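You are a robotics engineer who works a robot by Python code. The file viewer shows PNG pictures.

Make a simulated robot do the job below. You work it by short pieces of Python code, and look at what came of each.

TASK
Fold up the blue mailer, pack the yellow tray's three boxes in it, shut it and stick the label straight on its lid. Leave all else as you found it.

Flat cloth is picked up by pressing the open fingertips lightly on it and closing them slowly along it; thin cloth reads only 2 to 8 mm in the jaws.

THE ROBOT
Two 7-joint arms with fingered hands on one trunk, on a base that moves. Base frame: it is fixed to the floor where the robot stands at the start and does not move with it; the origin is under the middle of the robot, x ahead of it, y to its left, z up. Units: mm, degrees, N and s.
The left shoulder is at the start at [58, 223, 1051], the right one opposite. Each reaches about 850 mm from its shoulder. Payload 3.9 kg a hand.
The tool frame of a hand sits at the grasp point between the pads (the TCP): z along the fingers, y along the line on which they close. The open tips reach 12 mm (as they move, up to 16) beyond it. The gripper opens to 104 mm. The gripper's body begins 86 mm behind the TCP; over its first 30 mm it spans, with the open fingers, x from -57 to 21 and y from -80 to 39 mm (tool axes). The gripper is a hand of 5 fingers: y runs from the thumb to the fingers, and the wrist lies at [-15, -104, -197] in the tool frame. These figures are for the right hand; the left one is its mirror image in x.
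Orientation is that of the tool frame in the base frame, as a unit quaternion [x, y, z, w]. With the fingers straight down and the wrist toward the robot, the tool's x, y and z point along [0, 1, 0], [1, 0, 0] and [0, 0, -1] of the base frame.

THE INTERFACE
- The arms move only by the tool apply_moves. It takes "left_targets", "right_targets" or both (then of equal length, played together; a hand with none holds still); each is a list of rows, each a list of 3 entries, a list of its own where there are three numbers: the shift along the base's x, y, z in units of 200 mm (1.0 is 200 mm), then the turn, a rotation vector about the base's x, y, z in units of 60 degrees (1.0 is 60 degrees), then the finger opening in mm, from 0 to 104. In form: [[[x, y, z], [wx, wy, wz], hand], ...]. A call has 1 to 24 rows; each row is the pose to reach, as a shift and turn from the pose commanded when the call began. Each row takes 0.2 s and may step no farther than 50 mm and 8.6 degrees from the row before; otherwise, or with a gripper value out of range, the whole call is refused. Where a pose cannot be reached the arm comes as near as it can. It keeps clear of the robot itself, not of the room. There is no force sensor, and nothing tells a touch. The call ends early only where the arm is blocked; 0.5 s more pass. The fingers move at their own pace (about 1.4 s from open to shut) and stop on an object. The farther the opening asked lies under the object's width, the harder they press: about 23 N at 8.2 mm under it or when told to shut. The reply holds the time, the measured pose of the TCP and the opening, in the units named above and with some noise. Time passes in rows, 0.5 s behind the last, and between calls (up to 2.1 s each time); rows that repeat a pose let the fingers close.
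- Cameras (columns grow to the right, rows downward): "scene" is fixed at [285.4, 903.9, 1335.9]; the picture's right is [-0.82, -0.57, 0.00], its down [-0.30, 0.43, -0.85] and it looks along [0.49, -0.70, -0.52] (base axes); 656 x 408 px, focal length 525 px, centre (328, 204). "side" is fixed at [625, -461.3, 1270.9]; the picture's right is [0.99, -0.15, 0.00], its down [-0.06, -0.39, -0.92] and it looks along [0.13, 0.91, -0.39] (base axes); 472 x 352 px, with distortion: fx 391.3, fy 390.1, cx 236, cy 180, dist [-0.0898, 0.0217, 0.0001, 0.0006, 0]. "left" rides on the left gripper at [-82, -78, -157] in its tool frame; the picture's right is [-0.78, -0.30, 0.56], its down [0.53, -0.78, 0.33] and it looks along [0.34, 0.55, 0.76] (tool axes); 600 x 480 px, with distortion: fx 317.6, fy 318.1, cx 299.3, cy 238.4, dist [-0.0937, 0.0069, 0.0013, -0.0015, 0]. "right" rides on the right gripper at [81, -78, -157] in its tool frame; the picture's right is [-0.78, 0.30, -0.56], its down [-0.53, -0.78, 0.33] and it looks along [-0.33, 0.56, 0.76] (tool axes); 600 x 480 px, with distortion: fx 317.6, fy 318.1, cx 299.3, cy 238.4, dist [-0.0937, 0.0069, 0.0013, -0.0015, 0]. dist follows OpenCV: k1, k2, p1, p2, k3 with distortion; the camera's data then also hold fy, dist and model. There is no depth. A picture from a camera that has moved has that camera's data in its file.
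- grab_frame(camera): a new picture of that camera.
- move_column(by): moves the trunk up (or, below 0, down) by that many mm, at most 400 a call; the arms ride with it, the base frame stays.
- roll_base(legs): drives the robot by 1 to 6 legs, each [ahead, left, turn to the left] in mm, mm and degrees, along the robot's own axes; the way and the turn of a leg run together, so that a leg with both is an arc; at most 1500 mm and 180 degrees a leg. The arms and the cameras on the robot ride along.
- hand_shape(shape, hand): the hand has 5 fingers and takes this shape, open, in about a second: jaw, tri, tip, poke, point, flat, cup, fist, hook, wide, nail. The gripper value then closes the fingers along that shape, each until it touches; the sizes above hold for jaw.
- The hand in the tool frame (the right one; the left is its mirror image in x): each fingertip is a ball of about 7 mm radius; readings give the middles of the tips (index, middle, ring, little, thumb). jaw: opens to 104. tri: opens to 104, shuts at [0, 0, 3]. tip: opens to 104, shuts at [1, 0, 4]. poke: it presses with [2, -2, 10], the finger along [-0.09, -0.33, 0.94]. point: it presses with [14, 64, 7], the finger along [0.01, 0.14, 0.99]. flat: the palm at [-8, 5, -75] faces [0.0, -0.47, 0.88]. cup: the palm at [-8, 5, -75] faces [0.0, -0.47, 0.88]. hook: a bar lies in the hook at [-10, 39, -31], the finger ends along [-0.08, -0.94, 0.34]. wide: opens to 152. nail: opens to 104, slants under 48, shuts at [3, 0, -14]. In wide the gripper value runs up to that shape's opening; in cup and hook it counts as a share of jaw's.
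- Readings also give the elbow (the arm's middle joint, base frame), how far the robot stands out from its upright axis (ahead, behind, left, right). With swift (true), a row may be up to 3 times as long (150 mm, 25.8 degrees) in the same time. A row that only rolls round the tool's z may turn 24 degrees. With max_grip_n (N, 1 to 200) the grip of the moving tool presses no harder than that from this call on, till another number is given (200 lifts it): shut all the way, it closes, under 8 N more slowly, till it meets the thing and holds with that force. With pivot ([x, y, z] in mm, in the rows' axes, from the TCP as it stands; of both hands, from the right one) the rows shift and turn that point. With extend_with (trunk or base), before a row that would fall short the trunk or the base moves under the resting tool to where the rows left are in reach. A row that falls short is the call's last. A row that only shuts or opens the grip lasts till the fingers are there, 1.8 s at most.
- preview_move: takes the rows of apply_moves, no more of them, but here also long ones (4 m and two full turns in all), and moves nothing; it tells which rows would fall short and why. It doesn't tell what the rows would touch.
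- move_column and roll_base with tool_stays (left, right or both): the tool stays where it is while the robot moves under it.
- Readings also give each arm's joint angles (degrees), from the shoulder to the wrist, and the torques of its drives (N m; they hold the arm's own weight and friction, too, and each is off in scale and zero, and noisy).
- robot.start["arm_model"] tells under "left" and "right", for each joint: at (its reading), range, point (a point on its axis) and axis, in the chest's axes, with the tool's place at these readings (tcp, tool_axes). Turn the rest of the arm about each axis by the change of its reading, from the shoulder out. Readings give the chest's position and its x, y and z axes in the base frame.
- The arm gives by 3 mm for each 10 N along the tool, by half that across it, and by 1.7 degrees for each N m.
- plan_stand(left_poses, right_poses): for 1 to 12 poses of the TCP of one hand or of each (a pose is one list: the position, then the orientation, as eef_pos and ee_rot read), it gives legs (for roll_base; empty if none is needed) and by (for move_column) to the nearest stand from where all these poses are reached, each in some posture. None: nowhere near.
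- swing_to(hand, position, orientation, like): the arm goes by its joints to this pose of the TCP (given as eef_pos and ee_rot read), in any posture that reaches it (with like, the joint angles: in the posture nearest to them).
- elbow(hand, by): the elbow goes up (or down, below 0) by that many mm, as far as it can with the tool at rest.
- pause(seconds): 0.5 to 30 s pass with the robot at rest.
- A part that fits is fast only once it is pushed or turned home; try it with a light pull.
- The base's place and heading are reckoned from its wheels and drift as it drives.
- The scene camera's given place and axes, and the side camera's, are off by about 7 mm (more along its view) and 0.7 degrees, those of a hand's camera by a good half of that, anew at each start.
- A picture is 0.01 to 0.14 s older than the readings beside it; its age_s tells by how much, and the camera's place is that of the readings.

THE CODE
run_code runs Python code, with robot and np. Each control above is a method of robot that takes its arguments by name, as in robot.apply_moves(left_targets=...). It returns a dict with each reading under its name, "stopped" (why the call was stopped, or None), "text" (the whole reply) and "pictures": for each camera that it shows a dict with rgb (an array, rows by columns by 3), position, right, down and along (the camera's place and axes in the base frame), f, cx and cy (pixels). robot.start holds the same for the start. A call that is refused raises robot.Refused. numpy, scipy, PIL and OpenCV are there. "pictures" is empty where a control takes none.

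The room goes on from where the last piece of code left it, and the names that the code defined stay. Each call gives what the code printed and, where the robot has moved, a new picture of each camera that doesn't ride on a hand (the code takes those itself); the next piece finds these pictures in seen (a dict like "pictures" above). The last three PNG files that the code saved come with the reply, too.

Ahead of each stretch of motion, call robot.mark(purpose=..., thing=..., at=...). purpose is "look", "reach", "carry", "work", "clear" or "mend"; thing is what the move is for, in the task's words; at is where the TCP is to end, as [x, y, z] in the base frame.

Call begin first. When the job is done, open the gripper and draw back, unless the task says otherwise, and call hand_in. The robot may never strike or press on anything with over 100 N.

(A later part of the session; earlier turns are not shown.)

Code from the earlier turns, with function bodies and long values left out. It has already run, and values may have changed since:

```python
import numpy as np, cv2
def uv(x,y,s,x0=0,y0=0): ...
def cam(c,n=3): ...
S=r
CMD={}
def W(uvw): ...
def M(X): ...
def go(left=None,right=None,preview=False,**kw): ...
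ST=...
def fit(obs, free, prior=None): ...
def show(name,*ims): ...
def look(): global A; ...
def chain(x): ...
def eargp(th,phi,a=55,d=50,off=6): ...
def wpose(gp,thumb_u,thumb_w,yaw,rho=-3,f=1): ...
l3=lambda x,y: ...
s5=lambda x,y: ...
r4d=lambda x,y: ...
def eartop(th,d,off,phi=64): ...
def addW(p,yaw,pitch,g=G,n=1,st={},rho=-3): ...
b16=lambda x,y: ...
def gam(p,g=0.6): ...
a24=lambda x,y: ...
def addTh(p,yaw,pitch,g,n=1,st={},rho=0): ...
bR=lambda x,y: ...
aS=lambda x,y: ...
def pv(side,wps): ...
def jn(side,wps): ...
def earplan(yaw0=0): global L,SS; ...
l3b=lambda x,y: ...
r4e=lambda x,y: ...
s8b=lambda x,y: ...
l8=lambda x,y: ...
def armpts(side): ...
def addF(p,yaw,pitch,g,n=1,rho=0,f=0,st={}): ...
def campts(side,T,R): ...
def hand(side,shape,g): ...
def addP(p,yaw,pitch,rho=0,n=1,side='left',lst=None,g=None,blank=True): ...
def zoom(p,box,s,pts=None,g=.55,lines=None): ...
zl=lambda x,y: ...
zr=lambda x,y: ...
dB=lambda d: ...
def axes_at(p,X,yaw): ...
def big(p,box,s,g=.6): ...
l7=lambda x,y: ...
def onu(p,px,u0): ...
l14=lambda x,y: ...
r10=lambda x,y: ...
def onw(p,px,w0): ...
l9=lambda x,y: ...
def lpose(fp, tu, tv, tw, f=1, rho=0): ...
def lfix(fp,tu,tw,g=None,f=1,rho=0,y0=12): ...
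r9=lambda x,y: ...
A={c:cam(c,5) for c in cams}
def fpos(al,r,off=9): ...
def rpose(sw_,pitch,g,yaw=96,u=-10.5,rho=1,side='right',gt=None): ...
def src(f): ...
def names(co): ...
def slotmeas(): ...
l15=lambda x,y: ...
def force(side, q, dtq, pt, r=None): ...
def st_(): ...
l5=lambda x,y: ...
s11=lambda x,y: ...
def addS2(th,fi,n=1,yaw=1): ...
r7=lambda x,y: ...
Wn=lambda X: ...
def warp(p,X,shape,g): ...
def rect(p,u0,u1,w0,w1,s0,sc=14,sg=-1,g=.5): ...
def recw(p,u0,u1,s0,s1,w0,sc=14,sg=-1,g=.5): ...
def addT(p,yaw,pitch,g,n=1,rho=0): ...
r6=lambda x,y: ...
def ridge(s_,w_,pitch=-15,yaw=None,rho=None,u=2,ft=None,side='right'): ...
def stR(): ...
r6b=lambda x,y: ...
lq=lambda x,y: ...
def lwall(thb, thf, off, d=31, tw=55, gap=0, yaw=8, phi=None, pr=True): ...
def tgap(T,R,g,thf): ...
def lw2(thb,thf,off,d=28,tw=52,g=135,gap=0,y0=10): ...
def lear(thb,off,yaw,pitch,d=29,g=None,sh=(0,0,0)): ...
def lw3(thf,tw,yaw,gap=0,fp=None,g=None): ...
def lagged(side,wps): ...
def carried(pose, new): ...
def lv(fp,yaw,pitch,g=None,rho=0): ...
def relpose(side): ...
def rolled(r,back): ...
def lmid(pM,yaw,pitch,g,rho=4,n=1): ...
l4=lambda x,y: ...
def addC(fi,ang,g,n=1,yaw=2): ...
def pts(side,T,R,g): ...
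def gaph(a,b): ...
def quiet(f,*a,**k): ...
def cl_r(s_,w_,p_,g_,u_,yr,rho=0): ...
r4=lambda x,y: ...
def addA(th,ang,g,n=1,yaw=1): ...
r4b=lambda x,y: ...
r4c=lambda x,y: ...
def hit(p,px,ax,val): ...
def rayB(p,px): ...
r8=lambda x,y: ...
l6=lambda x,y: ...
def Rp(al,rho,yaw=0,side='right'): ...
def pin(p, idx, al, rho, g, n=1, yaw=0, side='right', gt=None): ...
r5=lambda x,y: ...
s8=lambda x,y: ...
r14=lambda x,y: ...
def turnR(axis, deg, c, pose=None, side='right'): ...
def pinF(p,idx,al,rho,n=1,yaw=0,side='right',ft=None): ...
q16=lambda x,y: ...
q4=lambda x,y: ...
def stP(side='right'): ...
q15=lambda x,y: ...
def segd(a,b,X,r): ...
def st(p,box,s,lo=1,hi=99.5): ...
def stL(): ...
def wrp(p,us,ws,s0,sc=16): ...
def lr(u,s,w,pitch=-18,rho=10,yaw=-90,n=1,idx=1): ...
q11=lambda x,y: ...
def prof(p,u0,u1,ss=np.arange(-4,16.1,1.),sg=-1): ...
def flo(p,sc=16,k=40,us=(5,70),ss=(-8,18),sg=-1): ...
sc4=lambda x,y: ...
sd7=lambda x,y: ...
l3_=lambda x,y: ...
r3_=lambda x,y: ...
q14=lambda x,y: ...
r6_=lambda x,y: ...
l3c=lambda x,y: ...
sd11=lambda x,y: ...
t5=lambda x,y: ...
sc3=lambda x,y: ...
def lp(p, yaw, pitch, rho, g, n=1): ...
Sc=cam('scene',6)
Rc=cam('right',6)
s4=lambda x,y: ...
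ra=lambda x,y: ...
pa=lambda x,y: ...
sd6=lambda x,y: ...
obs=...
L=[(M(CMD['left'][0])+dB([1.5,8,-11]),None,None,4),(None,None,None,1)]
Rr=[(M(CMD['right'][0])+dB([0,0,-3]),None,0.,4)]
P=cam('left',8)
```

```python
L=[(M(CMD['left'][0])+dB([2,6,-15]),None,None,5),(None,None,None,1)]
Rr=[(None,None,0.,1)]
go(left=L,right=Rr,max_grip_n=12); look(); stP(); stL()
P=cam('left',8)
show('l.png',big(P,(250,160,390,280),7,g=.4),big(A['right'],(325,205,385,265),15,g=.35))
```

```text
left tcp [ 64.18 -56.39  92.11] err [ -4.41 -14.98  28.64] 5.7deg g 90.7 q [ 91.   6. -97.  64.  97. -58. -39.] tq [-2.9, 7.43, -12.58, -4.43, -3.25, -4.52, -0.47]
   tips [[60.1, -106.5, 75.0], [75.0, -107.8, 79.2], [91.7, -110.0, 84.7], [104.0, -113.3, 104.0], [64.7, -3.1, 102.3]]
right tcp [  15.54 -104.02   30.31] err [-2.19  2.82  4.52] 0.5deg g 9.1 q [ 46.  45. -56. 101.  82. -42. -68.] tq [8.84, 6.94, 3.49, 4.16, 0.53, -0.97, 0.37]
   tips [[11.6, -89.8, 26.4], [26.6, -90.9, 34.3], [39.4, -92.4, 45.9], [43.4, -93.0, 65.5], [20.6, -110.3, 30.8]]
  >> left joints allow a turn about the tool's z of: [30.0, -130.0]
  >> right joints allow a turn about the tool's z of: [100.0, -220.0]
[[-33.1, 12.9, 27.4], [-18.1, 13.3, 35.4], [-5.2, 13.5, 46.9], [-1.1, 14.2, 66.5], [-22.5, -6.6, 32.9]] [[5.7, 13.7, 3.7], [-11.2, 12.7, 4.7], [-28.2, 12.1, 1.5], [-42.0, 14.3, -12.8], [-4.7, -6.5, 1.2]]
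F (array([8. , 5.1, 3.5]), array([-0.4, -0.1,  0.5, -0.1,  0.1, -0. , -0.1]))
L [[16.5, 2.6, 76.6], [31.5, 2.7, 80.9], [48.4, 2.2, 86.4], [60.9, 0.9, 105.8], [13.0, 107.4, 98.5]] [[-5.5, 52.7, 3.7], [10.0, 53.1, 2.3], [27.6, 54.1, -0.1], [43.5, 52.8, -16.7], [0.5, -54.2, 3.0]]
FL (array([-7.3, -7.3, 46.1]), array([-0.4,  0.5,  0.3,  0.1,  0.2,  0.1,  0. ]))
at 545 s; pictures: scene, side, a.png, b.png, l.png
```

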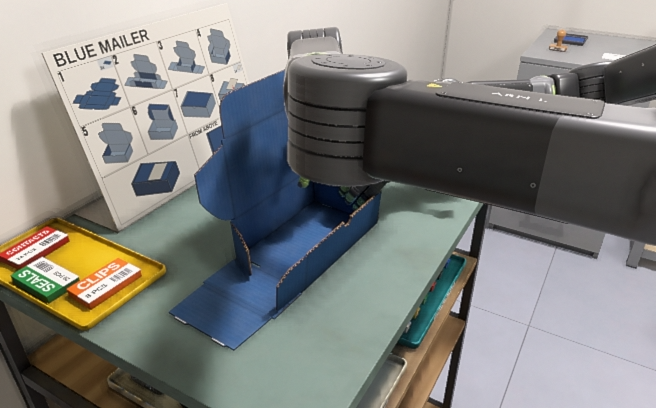

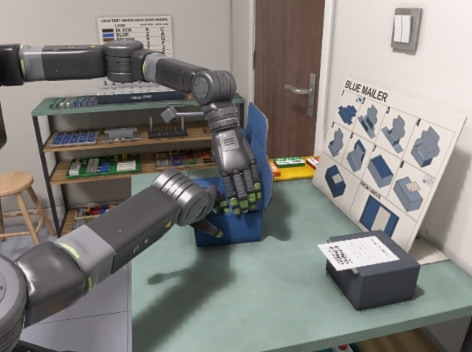

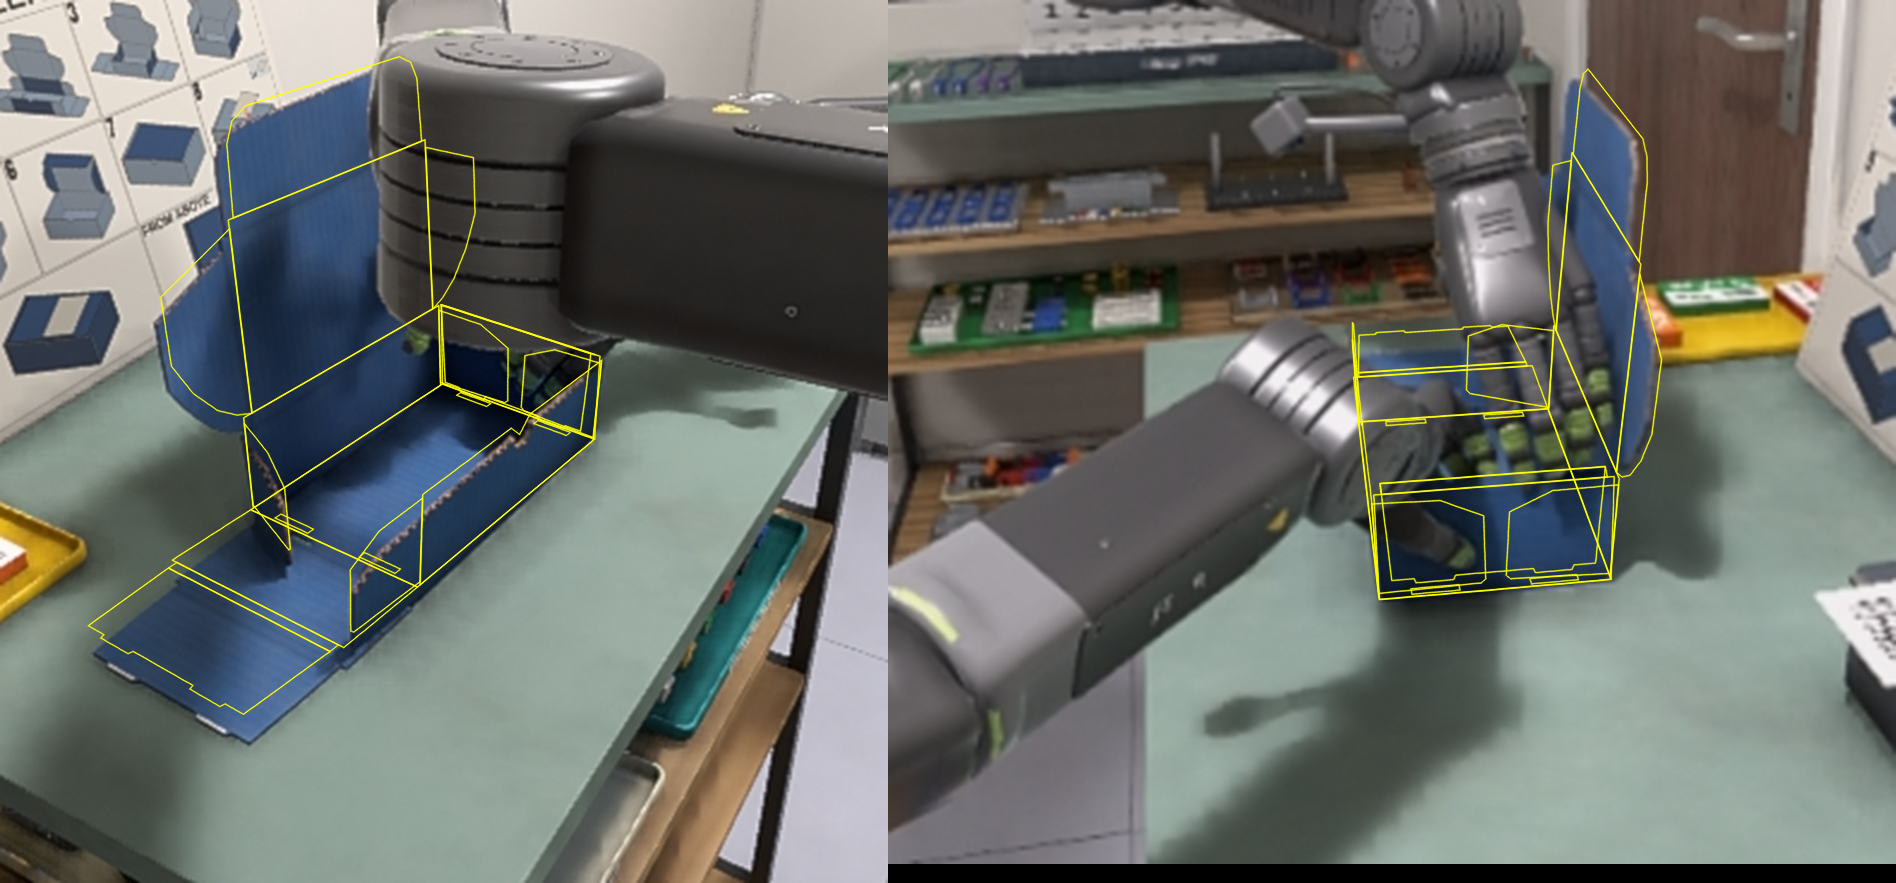

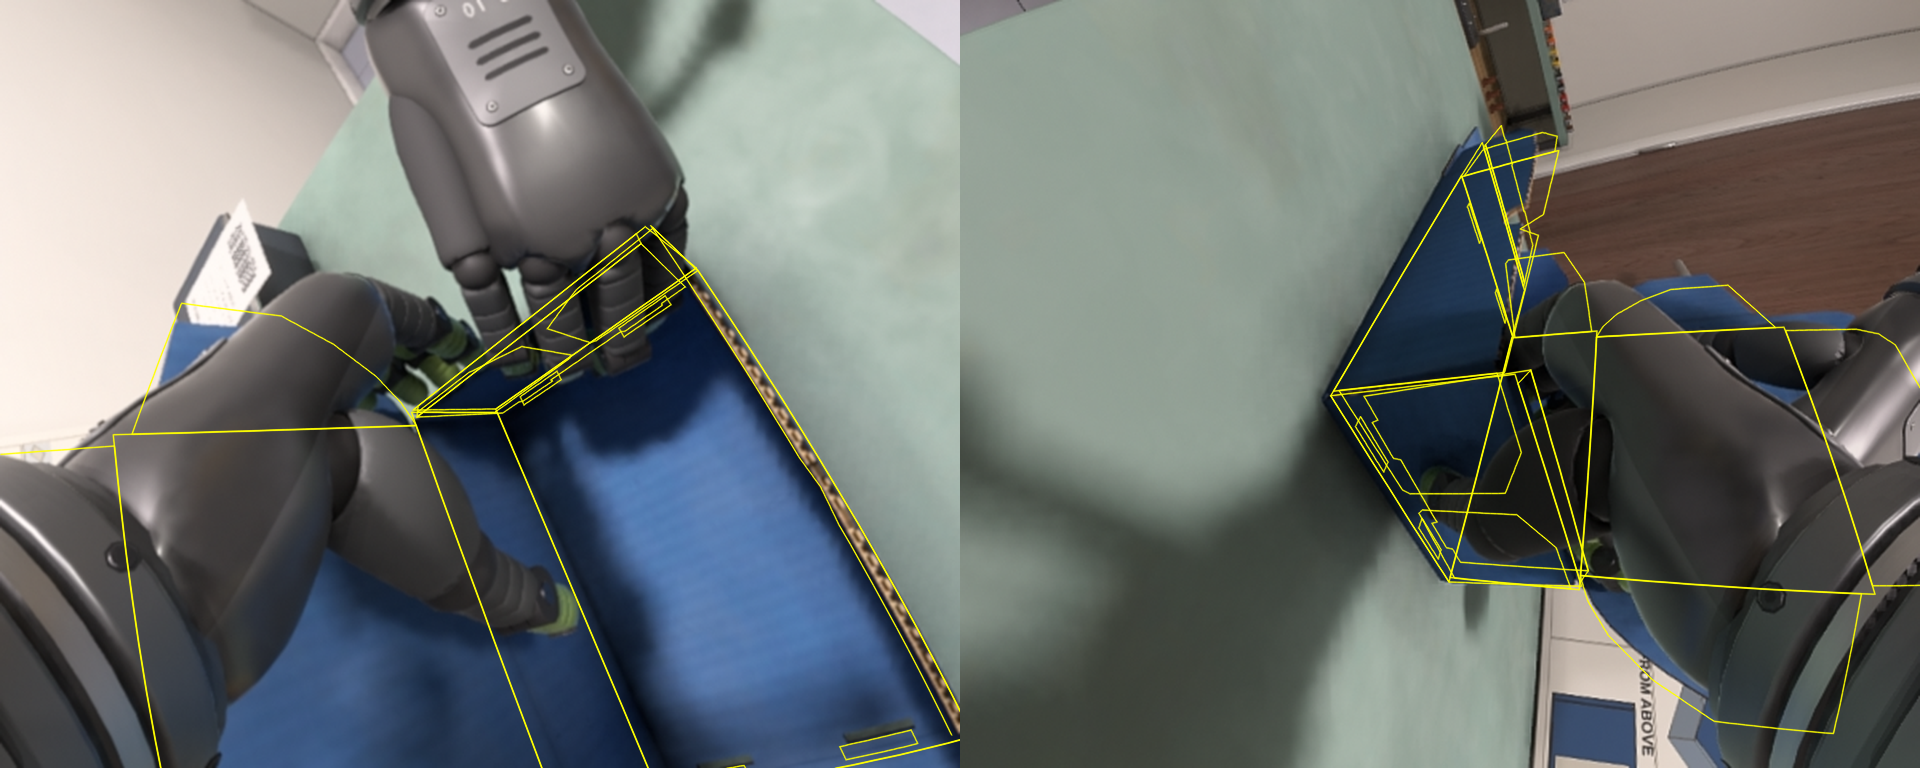

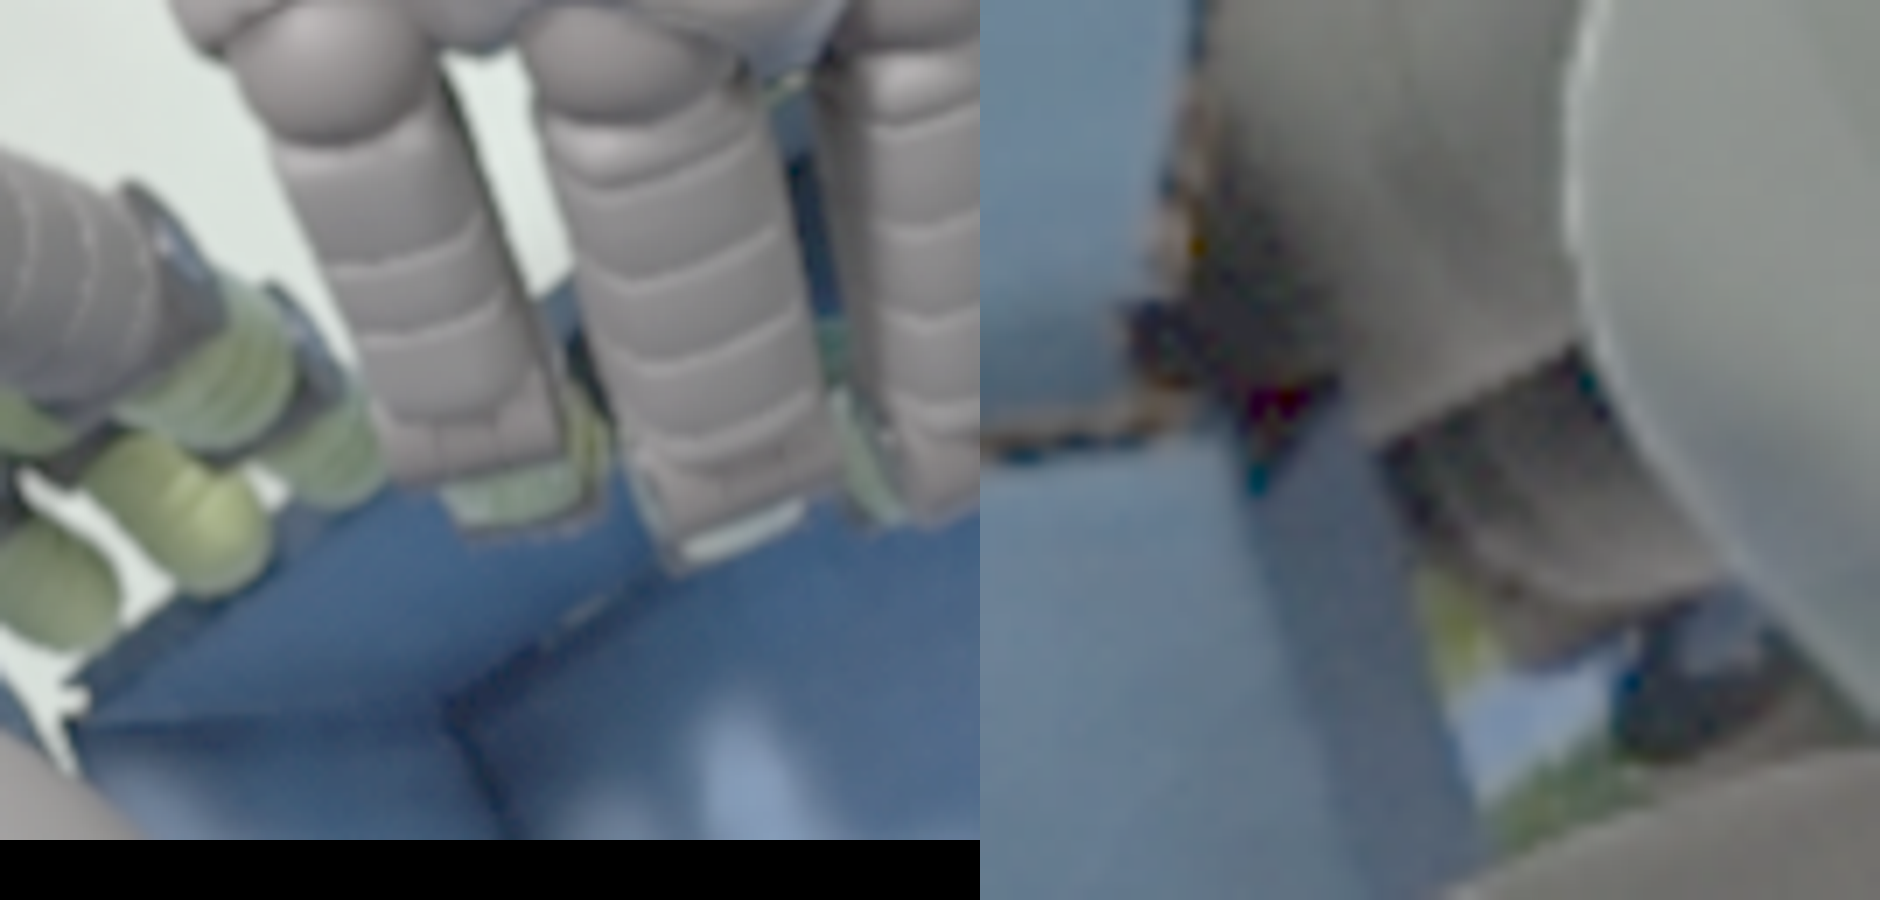

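```python
L=[(M(CMD['left'][0])+dB([-4.5,-15,40]),None,None,5)]
Rr=[(None,None,0.,3),(M(CMD['right'][0])+dB([0,1,4]),None,0.,2),(None,None,17.,1),(None,None,17.,2)]
robot.mark(purpose='work',thing='blue mailer right side wall: check that the tabs hold',at=[float(x) for x in W(Rr[1][0])])
go(left=L,right=Rr); look(); stP(); stL()
P=cam('left',8)
show('l.png',big(P,(250,160,390,280),7,g=.4),big(A['right'],(210,190,400,380),5,g=.35))
```

```text
left tcp [ 62.39 -54.93 103.91] err [-0.52  1.08  0.44] 0.4deg g 91.1 q [ 94.   4. -97.  62.  97. -64. -36.] tq [20.36, 0.18, 6.87, -1.06, 0.19, 0.67, -0.24]
   tips [[58.7, -103.2, 82.0], [75.4, -105.4, 84.1], [90.6, -107.0, 90.6], [103.4, -111.9, 109.2], [62.3, -2.9, 119.3]]
right tcp [  17.52 -106.7    29.11] err [-0.29 -0.85 -0.68] 0.3deg g 17.3 q [ 46.  46. -56. 102.  82. -42. -68.] tq [12.31, 5.5, 6.0, 4.24, 0.3, 0.72, 0.2]
   tips [[12.6, -89.2, 25.5], [28.6, -90.9, 32.9], [40.6, -94.1, 45.4], [46.6, -96.2, 63.0], [20.7, -119.1, 26.0]]
  >> left joints allow a turn about the tool's z of: [30.0, -140.0]
  >> right joints allow a turn about the tool's z of: [100.0, -220.0]
[[-32.1, 13.5, 26.6], [-16.1, 13.4, 34.0], [-3.9, 11.9, 46.6], [2.3, 11.2, 64.2], [-21.7, -15.6, 28.5]] [[6.4, 17.0, 3.5], [-11.1, 15.3, 5.3], [-27.9, 13.3, 0.5], [-42.3, 13.6, -11.4], [-1.3, -12.9, 2.1]]
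F (array([1.4, 1.9, 0.7]), array([-0.3,  0. ,  0.3, -0.1,  0.1,  0.1, -0. ]))
L [[14.9, 6.2, 83.5], [31.7, 5.4, 85.6], [47.1, 5.3, 92.2], [60.2, 2.4, 110.9], [10.5, 108.3, 115.5]] [[-5.5, 52.7, 3.7], [11.4, 54.4, 3.9], [27.6, 54.1, -0.1], [43.5, 52.8, -16.7], [0.5, -54.2, 3.0]]
FL (array([ 0.1, -0. , -0.1]), array([ 0. , -0.2,  0. , -0.2, -0. , -0.1, -0. ]))
at 549 s; pictures: scene, side, a.png, b.png, l.png
```

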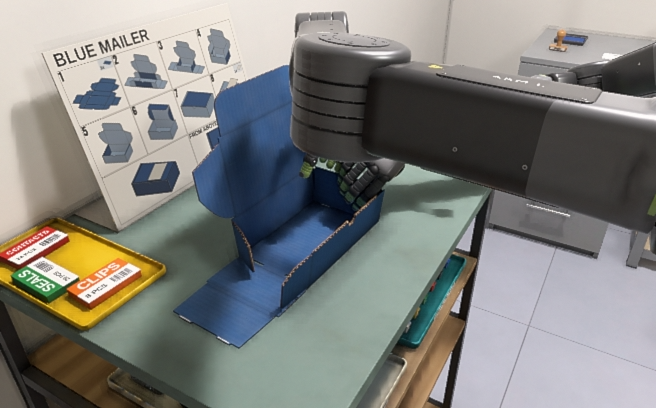

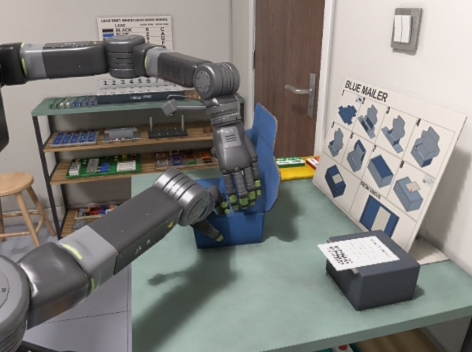

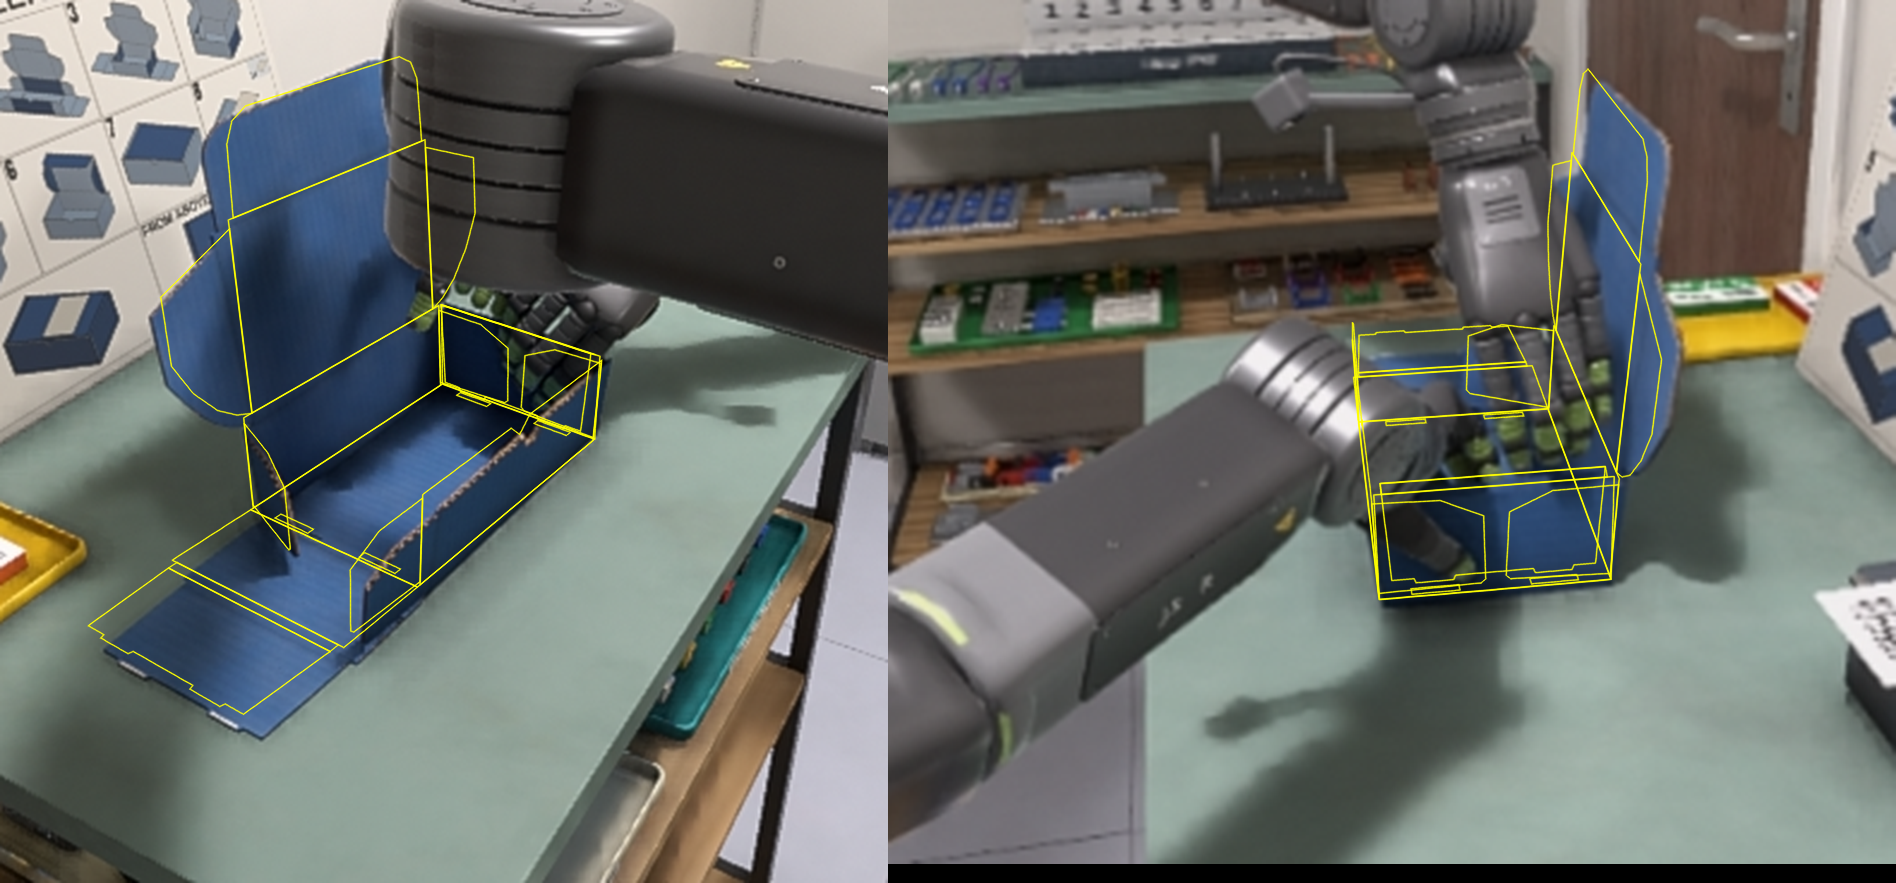

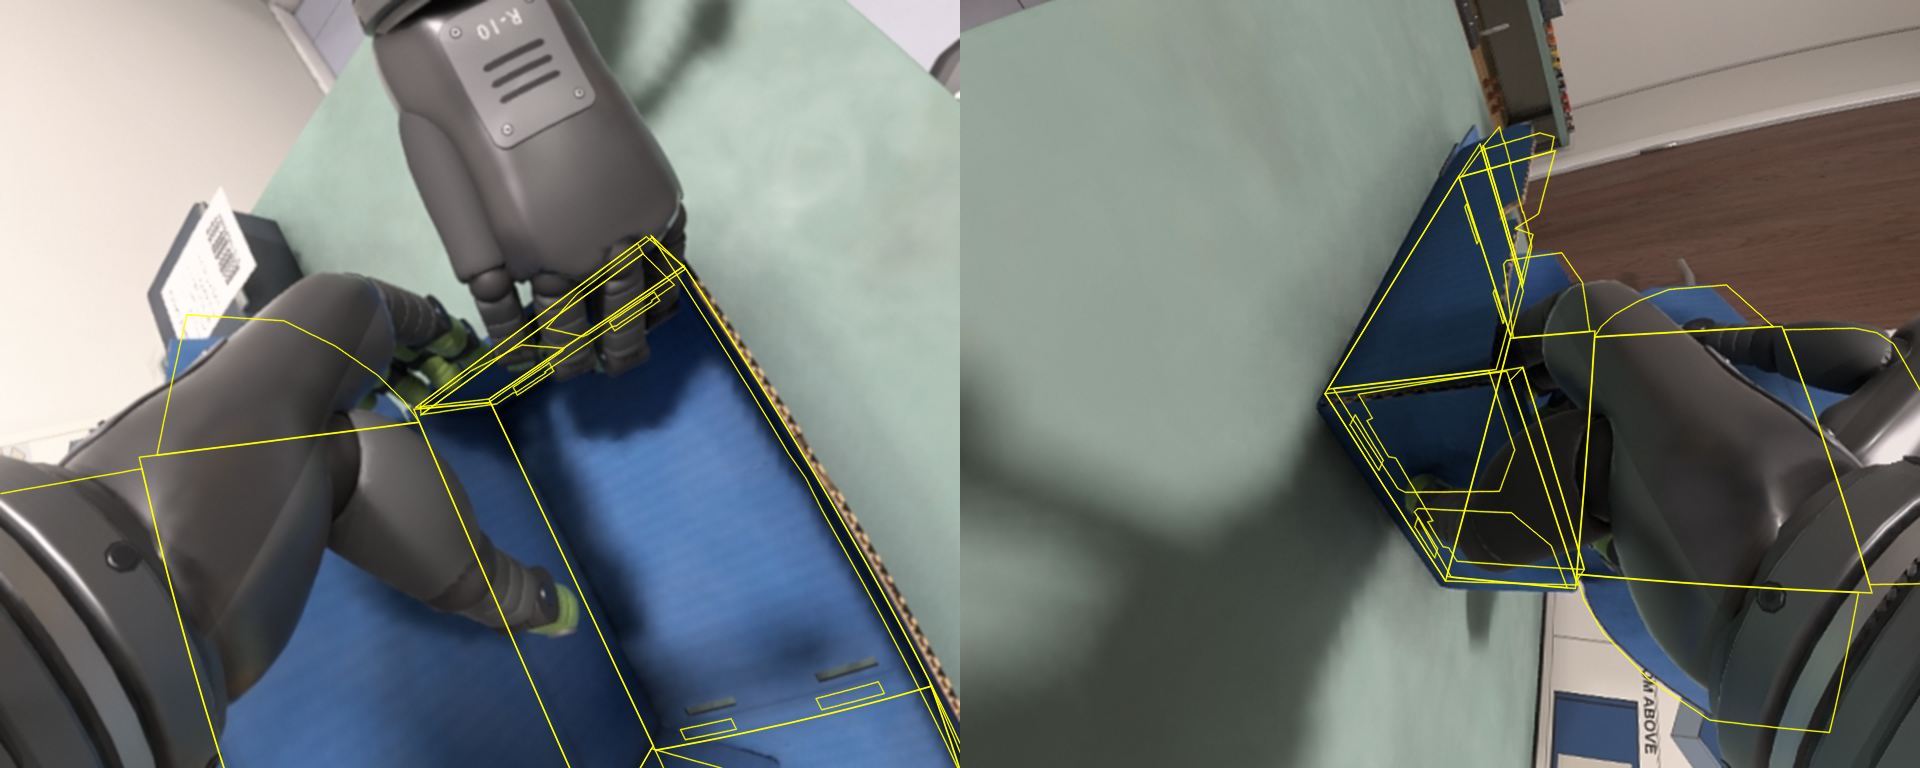

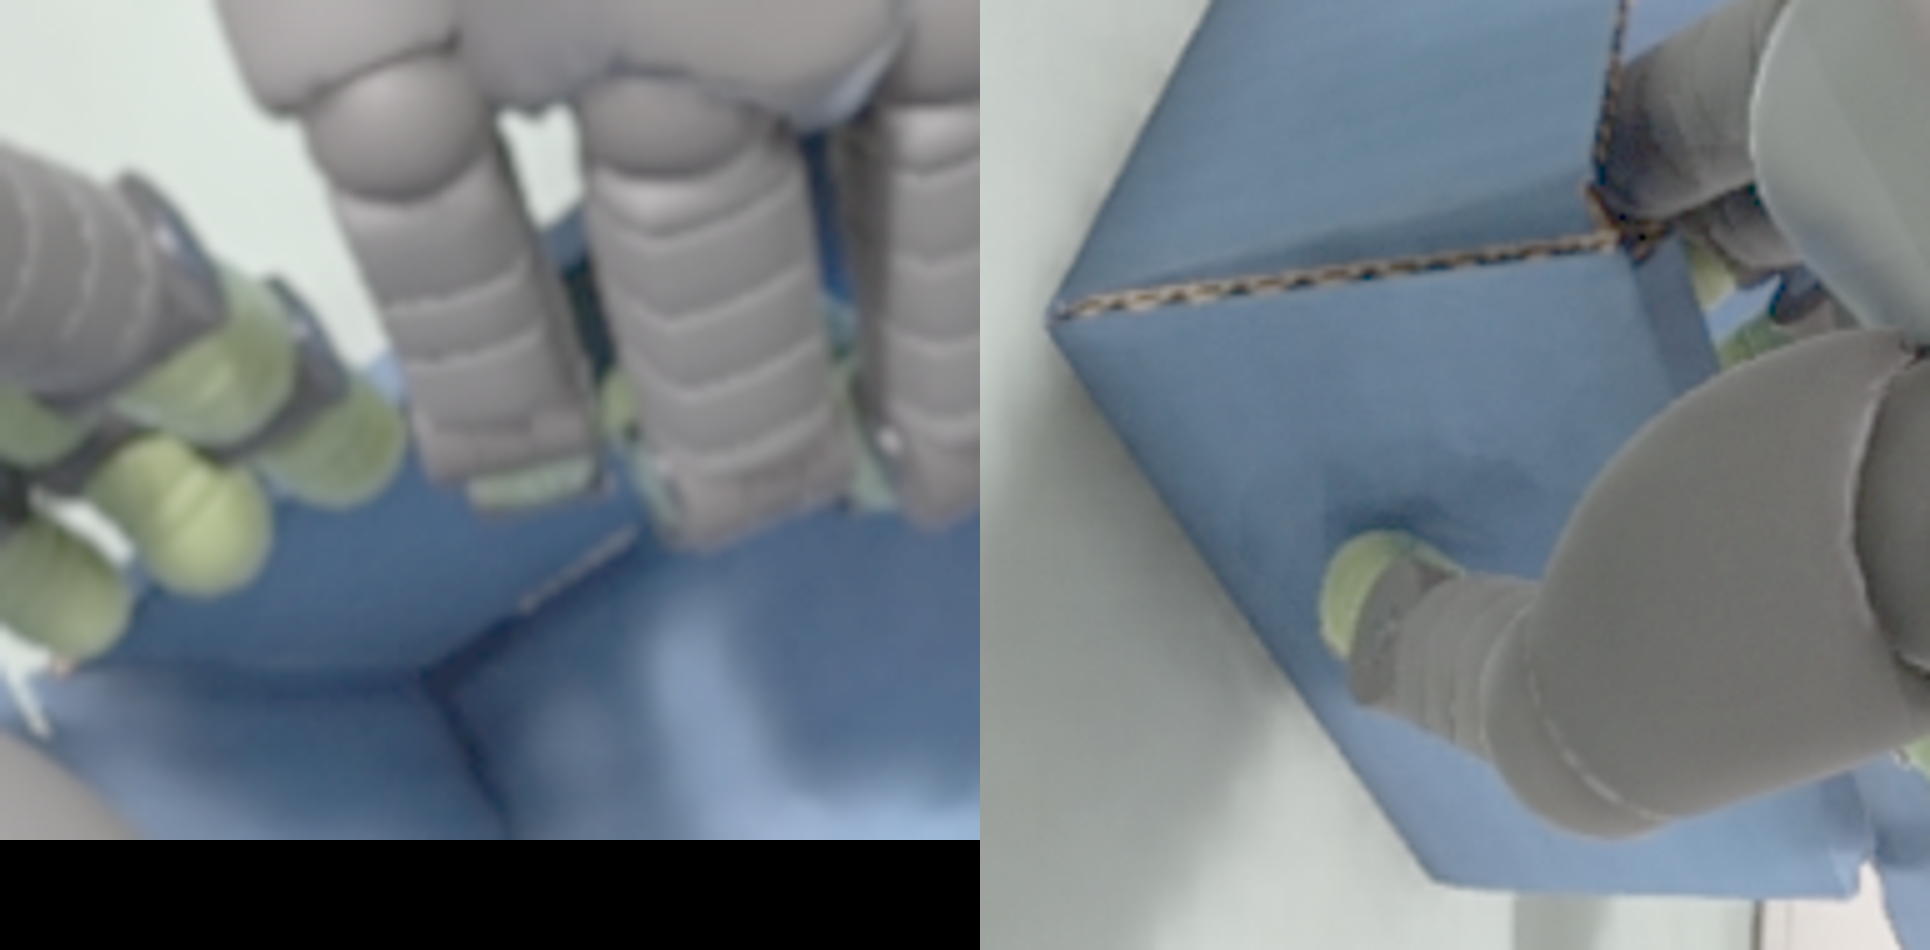

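```python
Sc=cam('scene',12); Sd=cam('side',6); Rc=cam('right',10); P=cam('left',12)
show('a.png',big(Sc,(155,55,405,355),4,g=.7),big(Rc,(210,70,400,390),4,g=.35))
show('b.png',big(P,(90,110,600,480),3,g=.45))
show('l.png',st(Sc,(300,185,365,225),16),big(Rc,(325,215,385,265),15,g=.35))
```

```text
at 549 s; pictures: a.png, b.png, l.png
```

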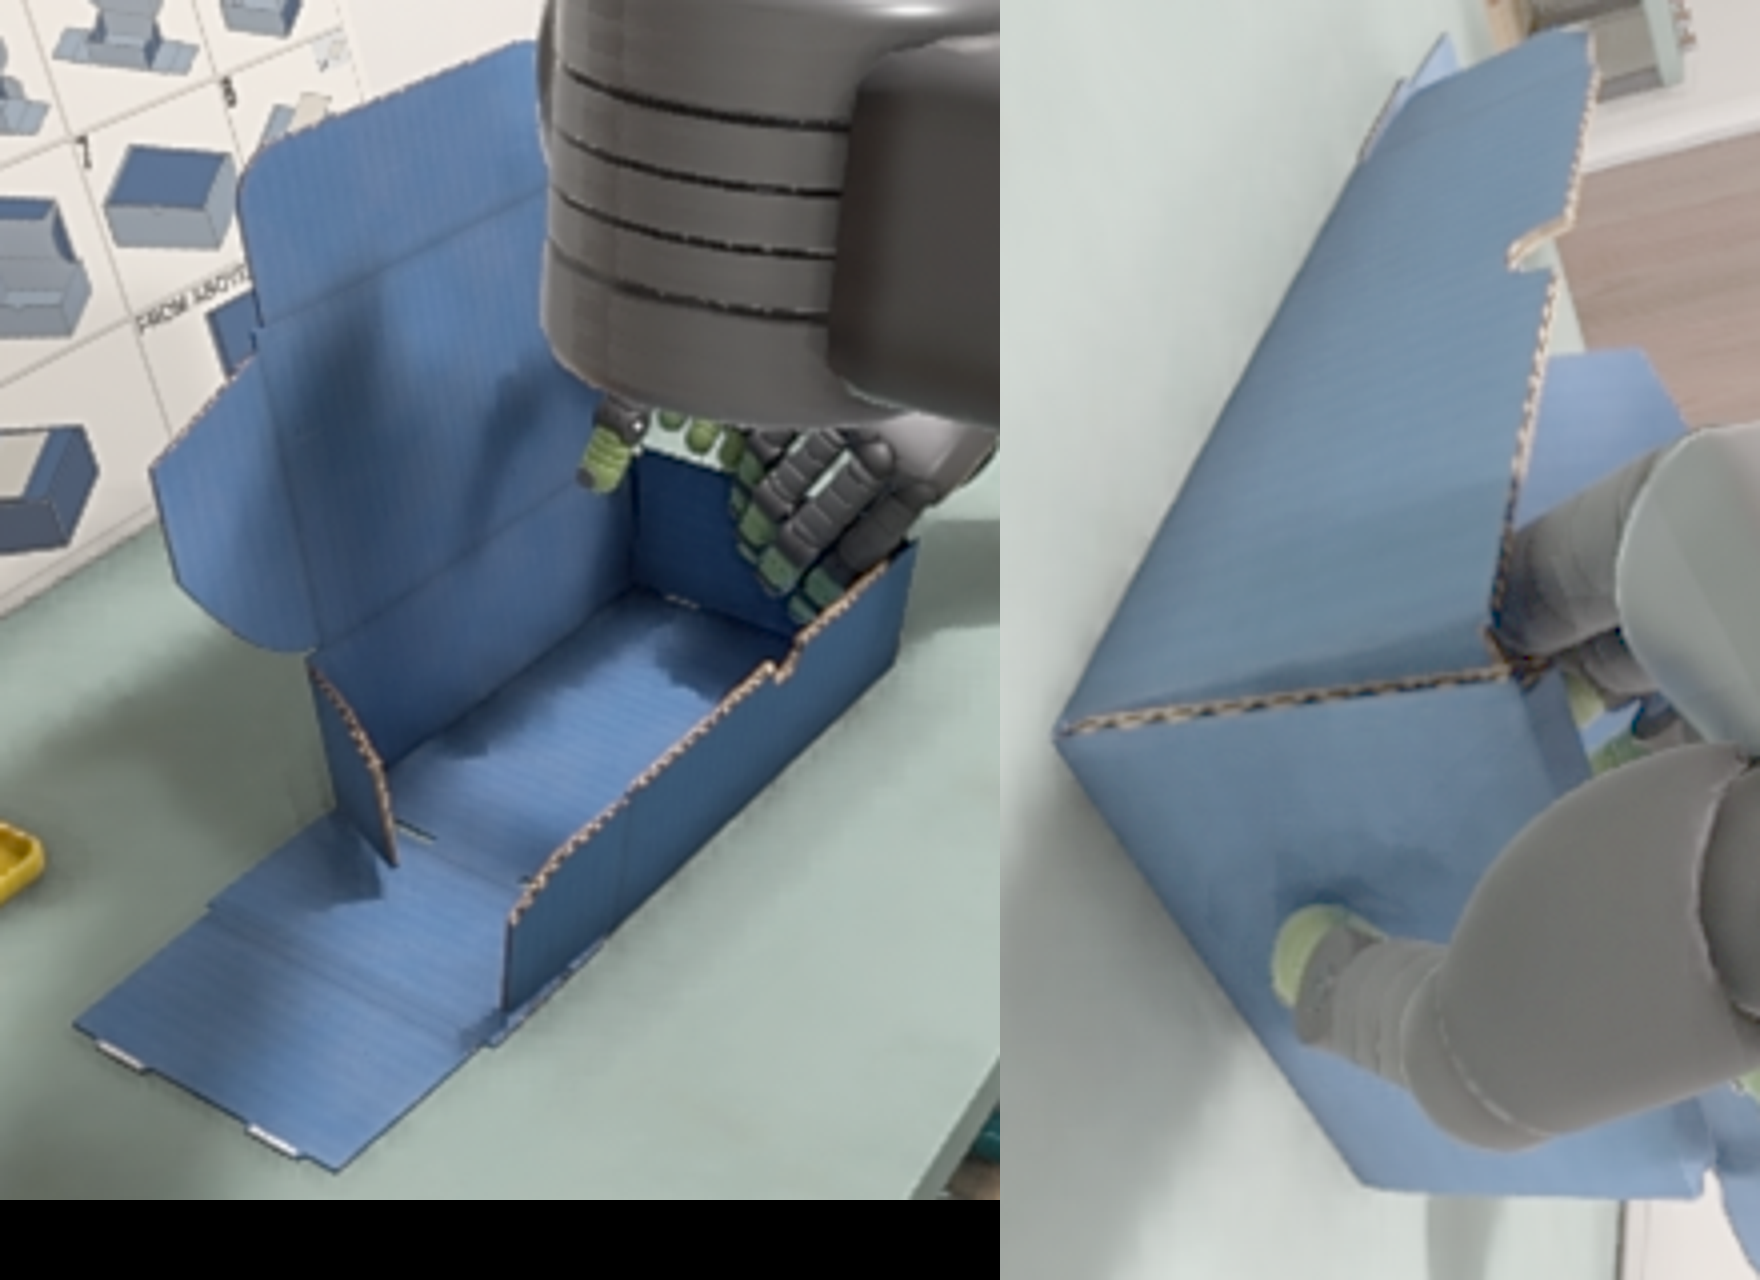

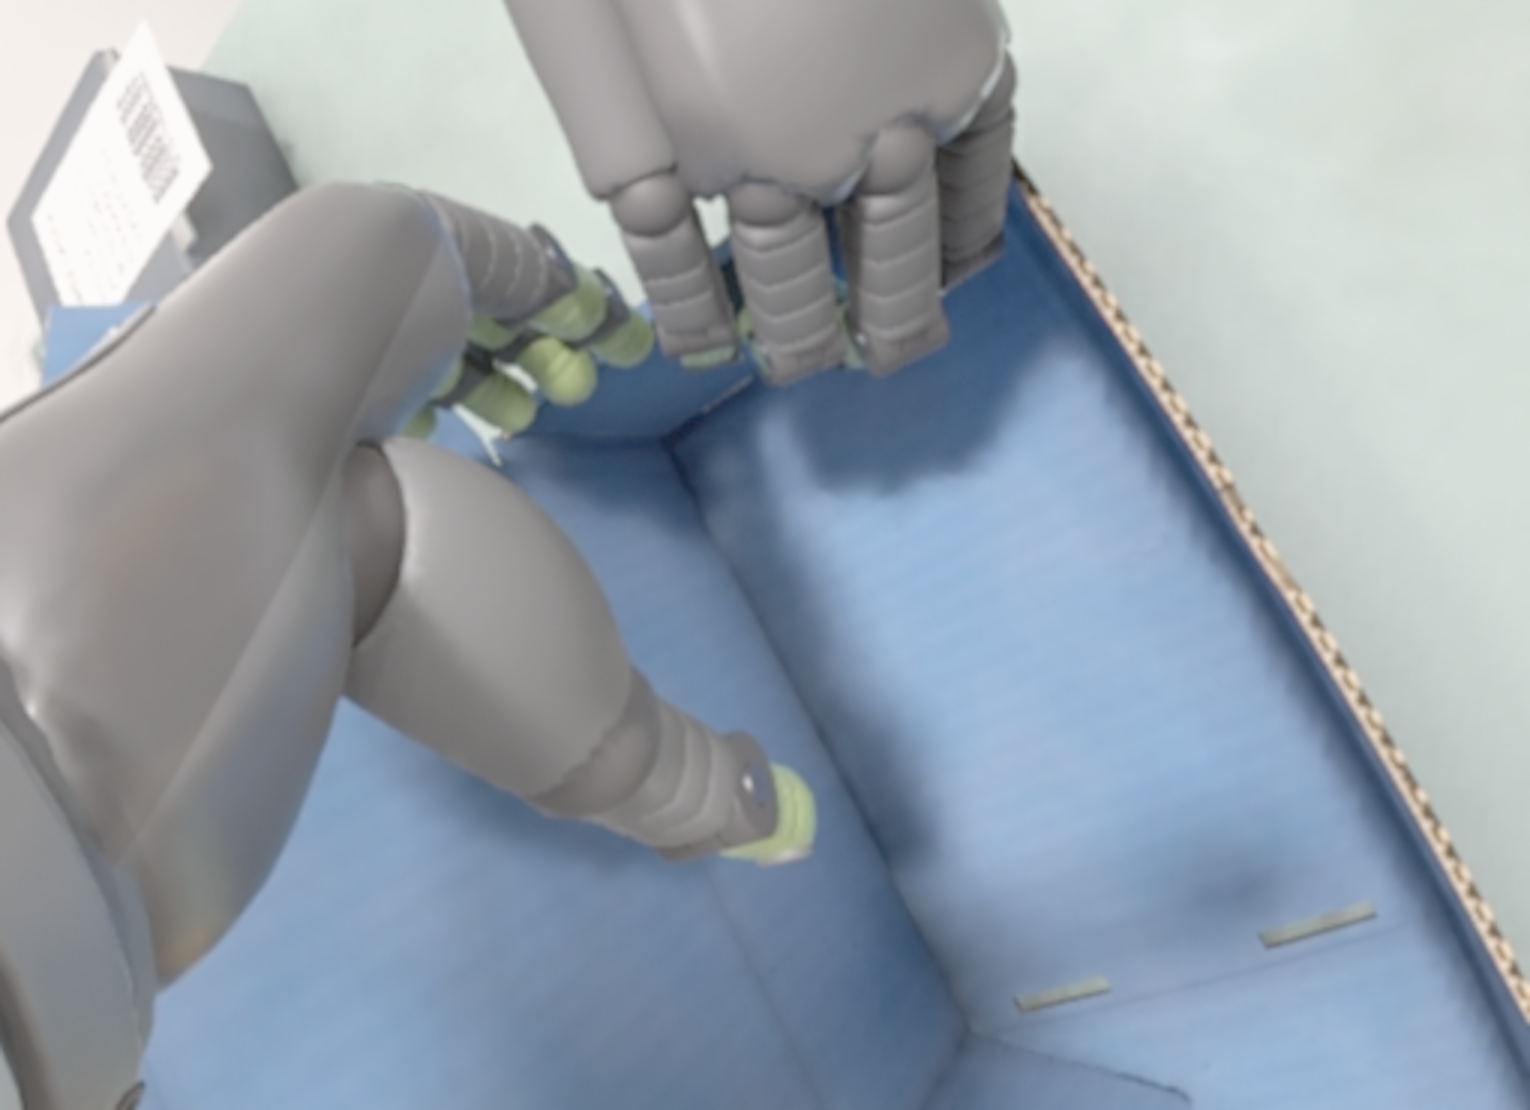

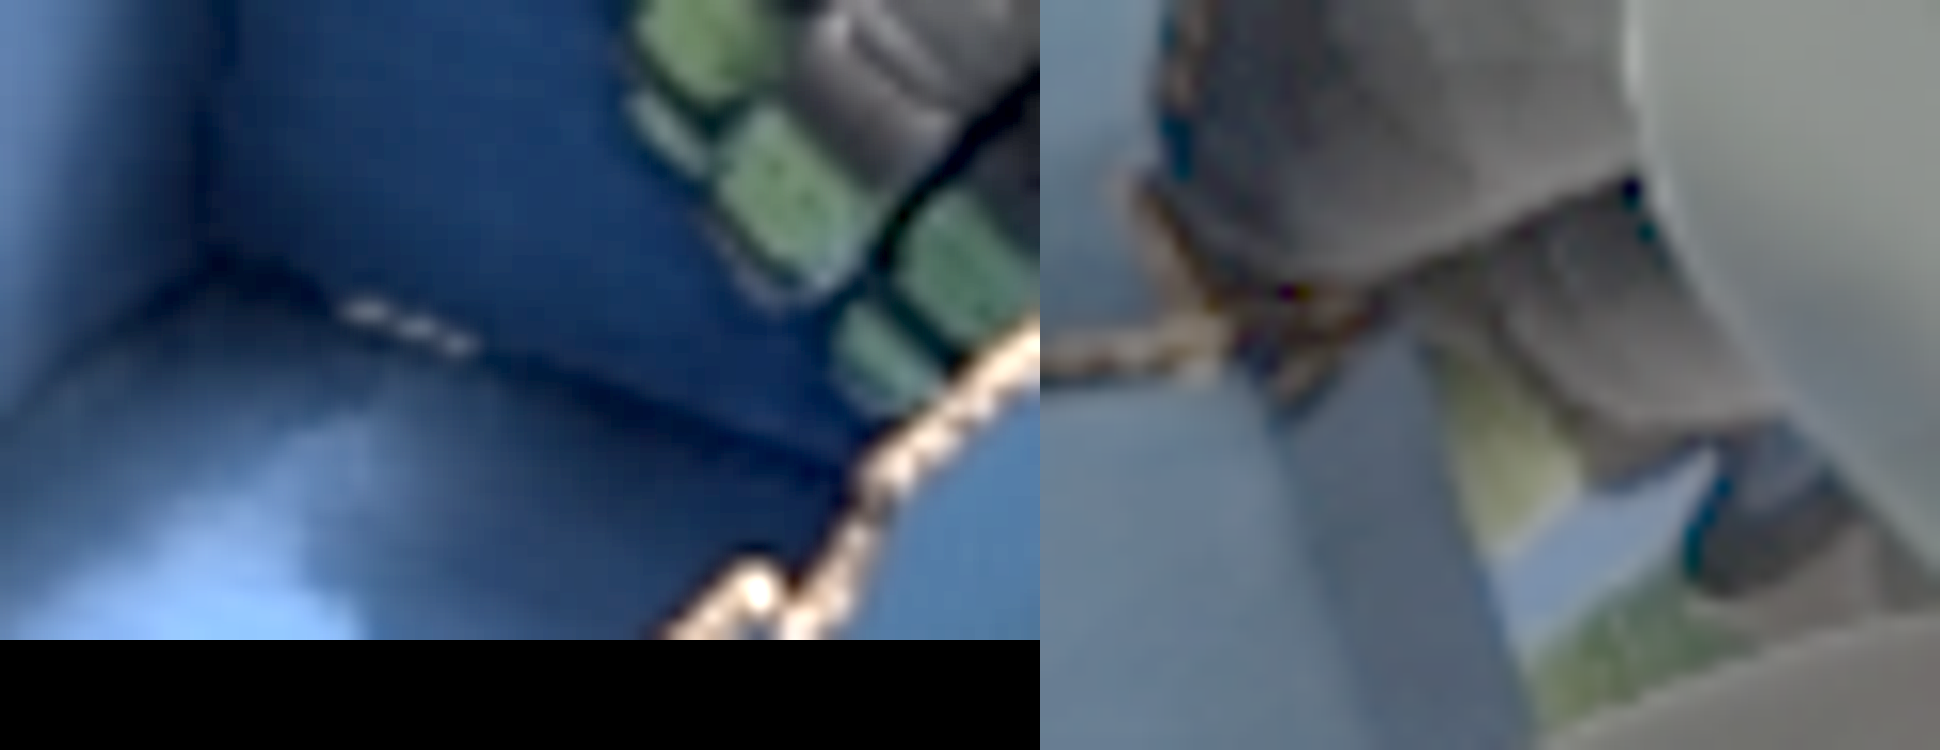

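```python
import linecache
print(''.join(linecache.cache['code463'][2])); print('------'); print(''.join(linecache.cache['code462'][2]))
show('a.png',big(Sc,(155,55,405,365),4,g=.7),big(Sd,(190,90,310,255),7,g=.6))
show('b.png',big(P,(0,0,600,480),3,g=.6))
show('l.png',big(Rc,(0,0,600,480),3,g=.6))
```

```text
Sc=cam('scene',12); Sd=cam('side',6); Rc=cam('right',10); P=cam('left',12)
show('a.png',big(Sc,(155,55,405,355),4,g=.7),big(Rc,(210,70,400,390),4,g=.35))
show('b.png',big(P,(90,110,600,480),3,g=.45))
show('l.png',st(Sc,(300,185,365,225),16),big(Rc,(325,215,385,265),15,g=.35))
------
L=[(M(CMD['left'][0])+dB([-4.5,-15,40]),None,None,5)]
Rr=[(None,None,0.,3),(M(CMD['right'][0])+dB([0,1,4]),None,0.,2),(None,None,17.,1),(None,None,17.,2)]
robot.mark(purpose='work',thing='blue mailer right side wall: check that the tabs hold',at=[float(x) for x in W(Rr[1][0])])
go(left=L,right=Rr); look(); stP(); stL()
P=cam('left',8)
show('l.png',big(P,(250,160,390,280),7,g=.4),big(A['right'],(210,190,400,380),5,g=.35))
at 549 s; pictures: a.png, b.png, l.png
```

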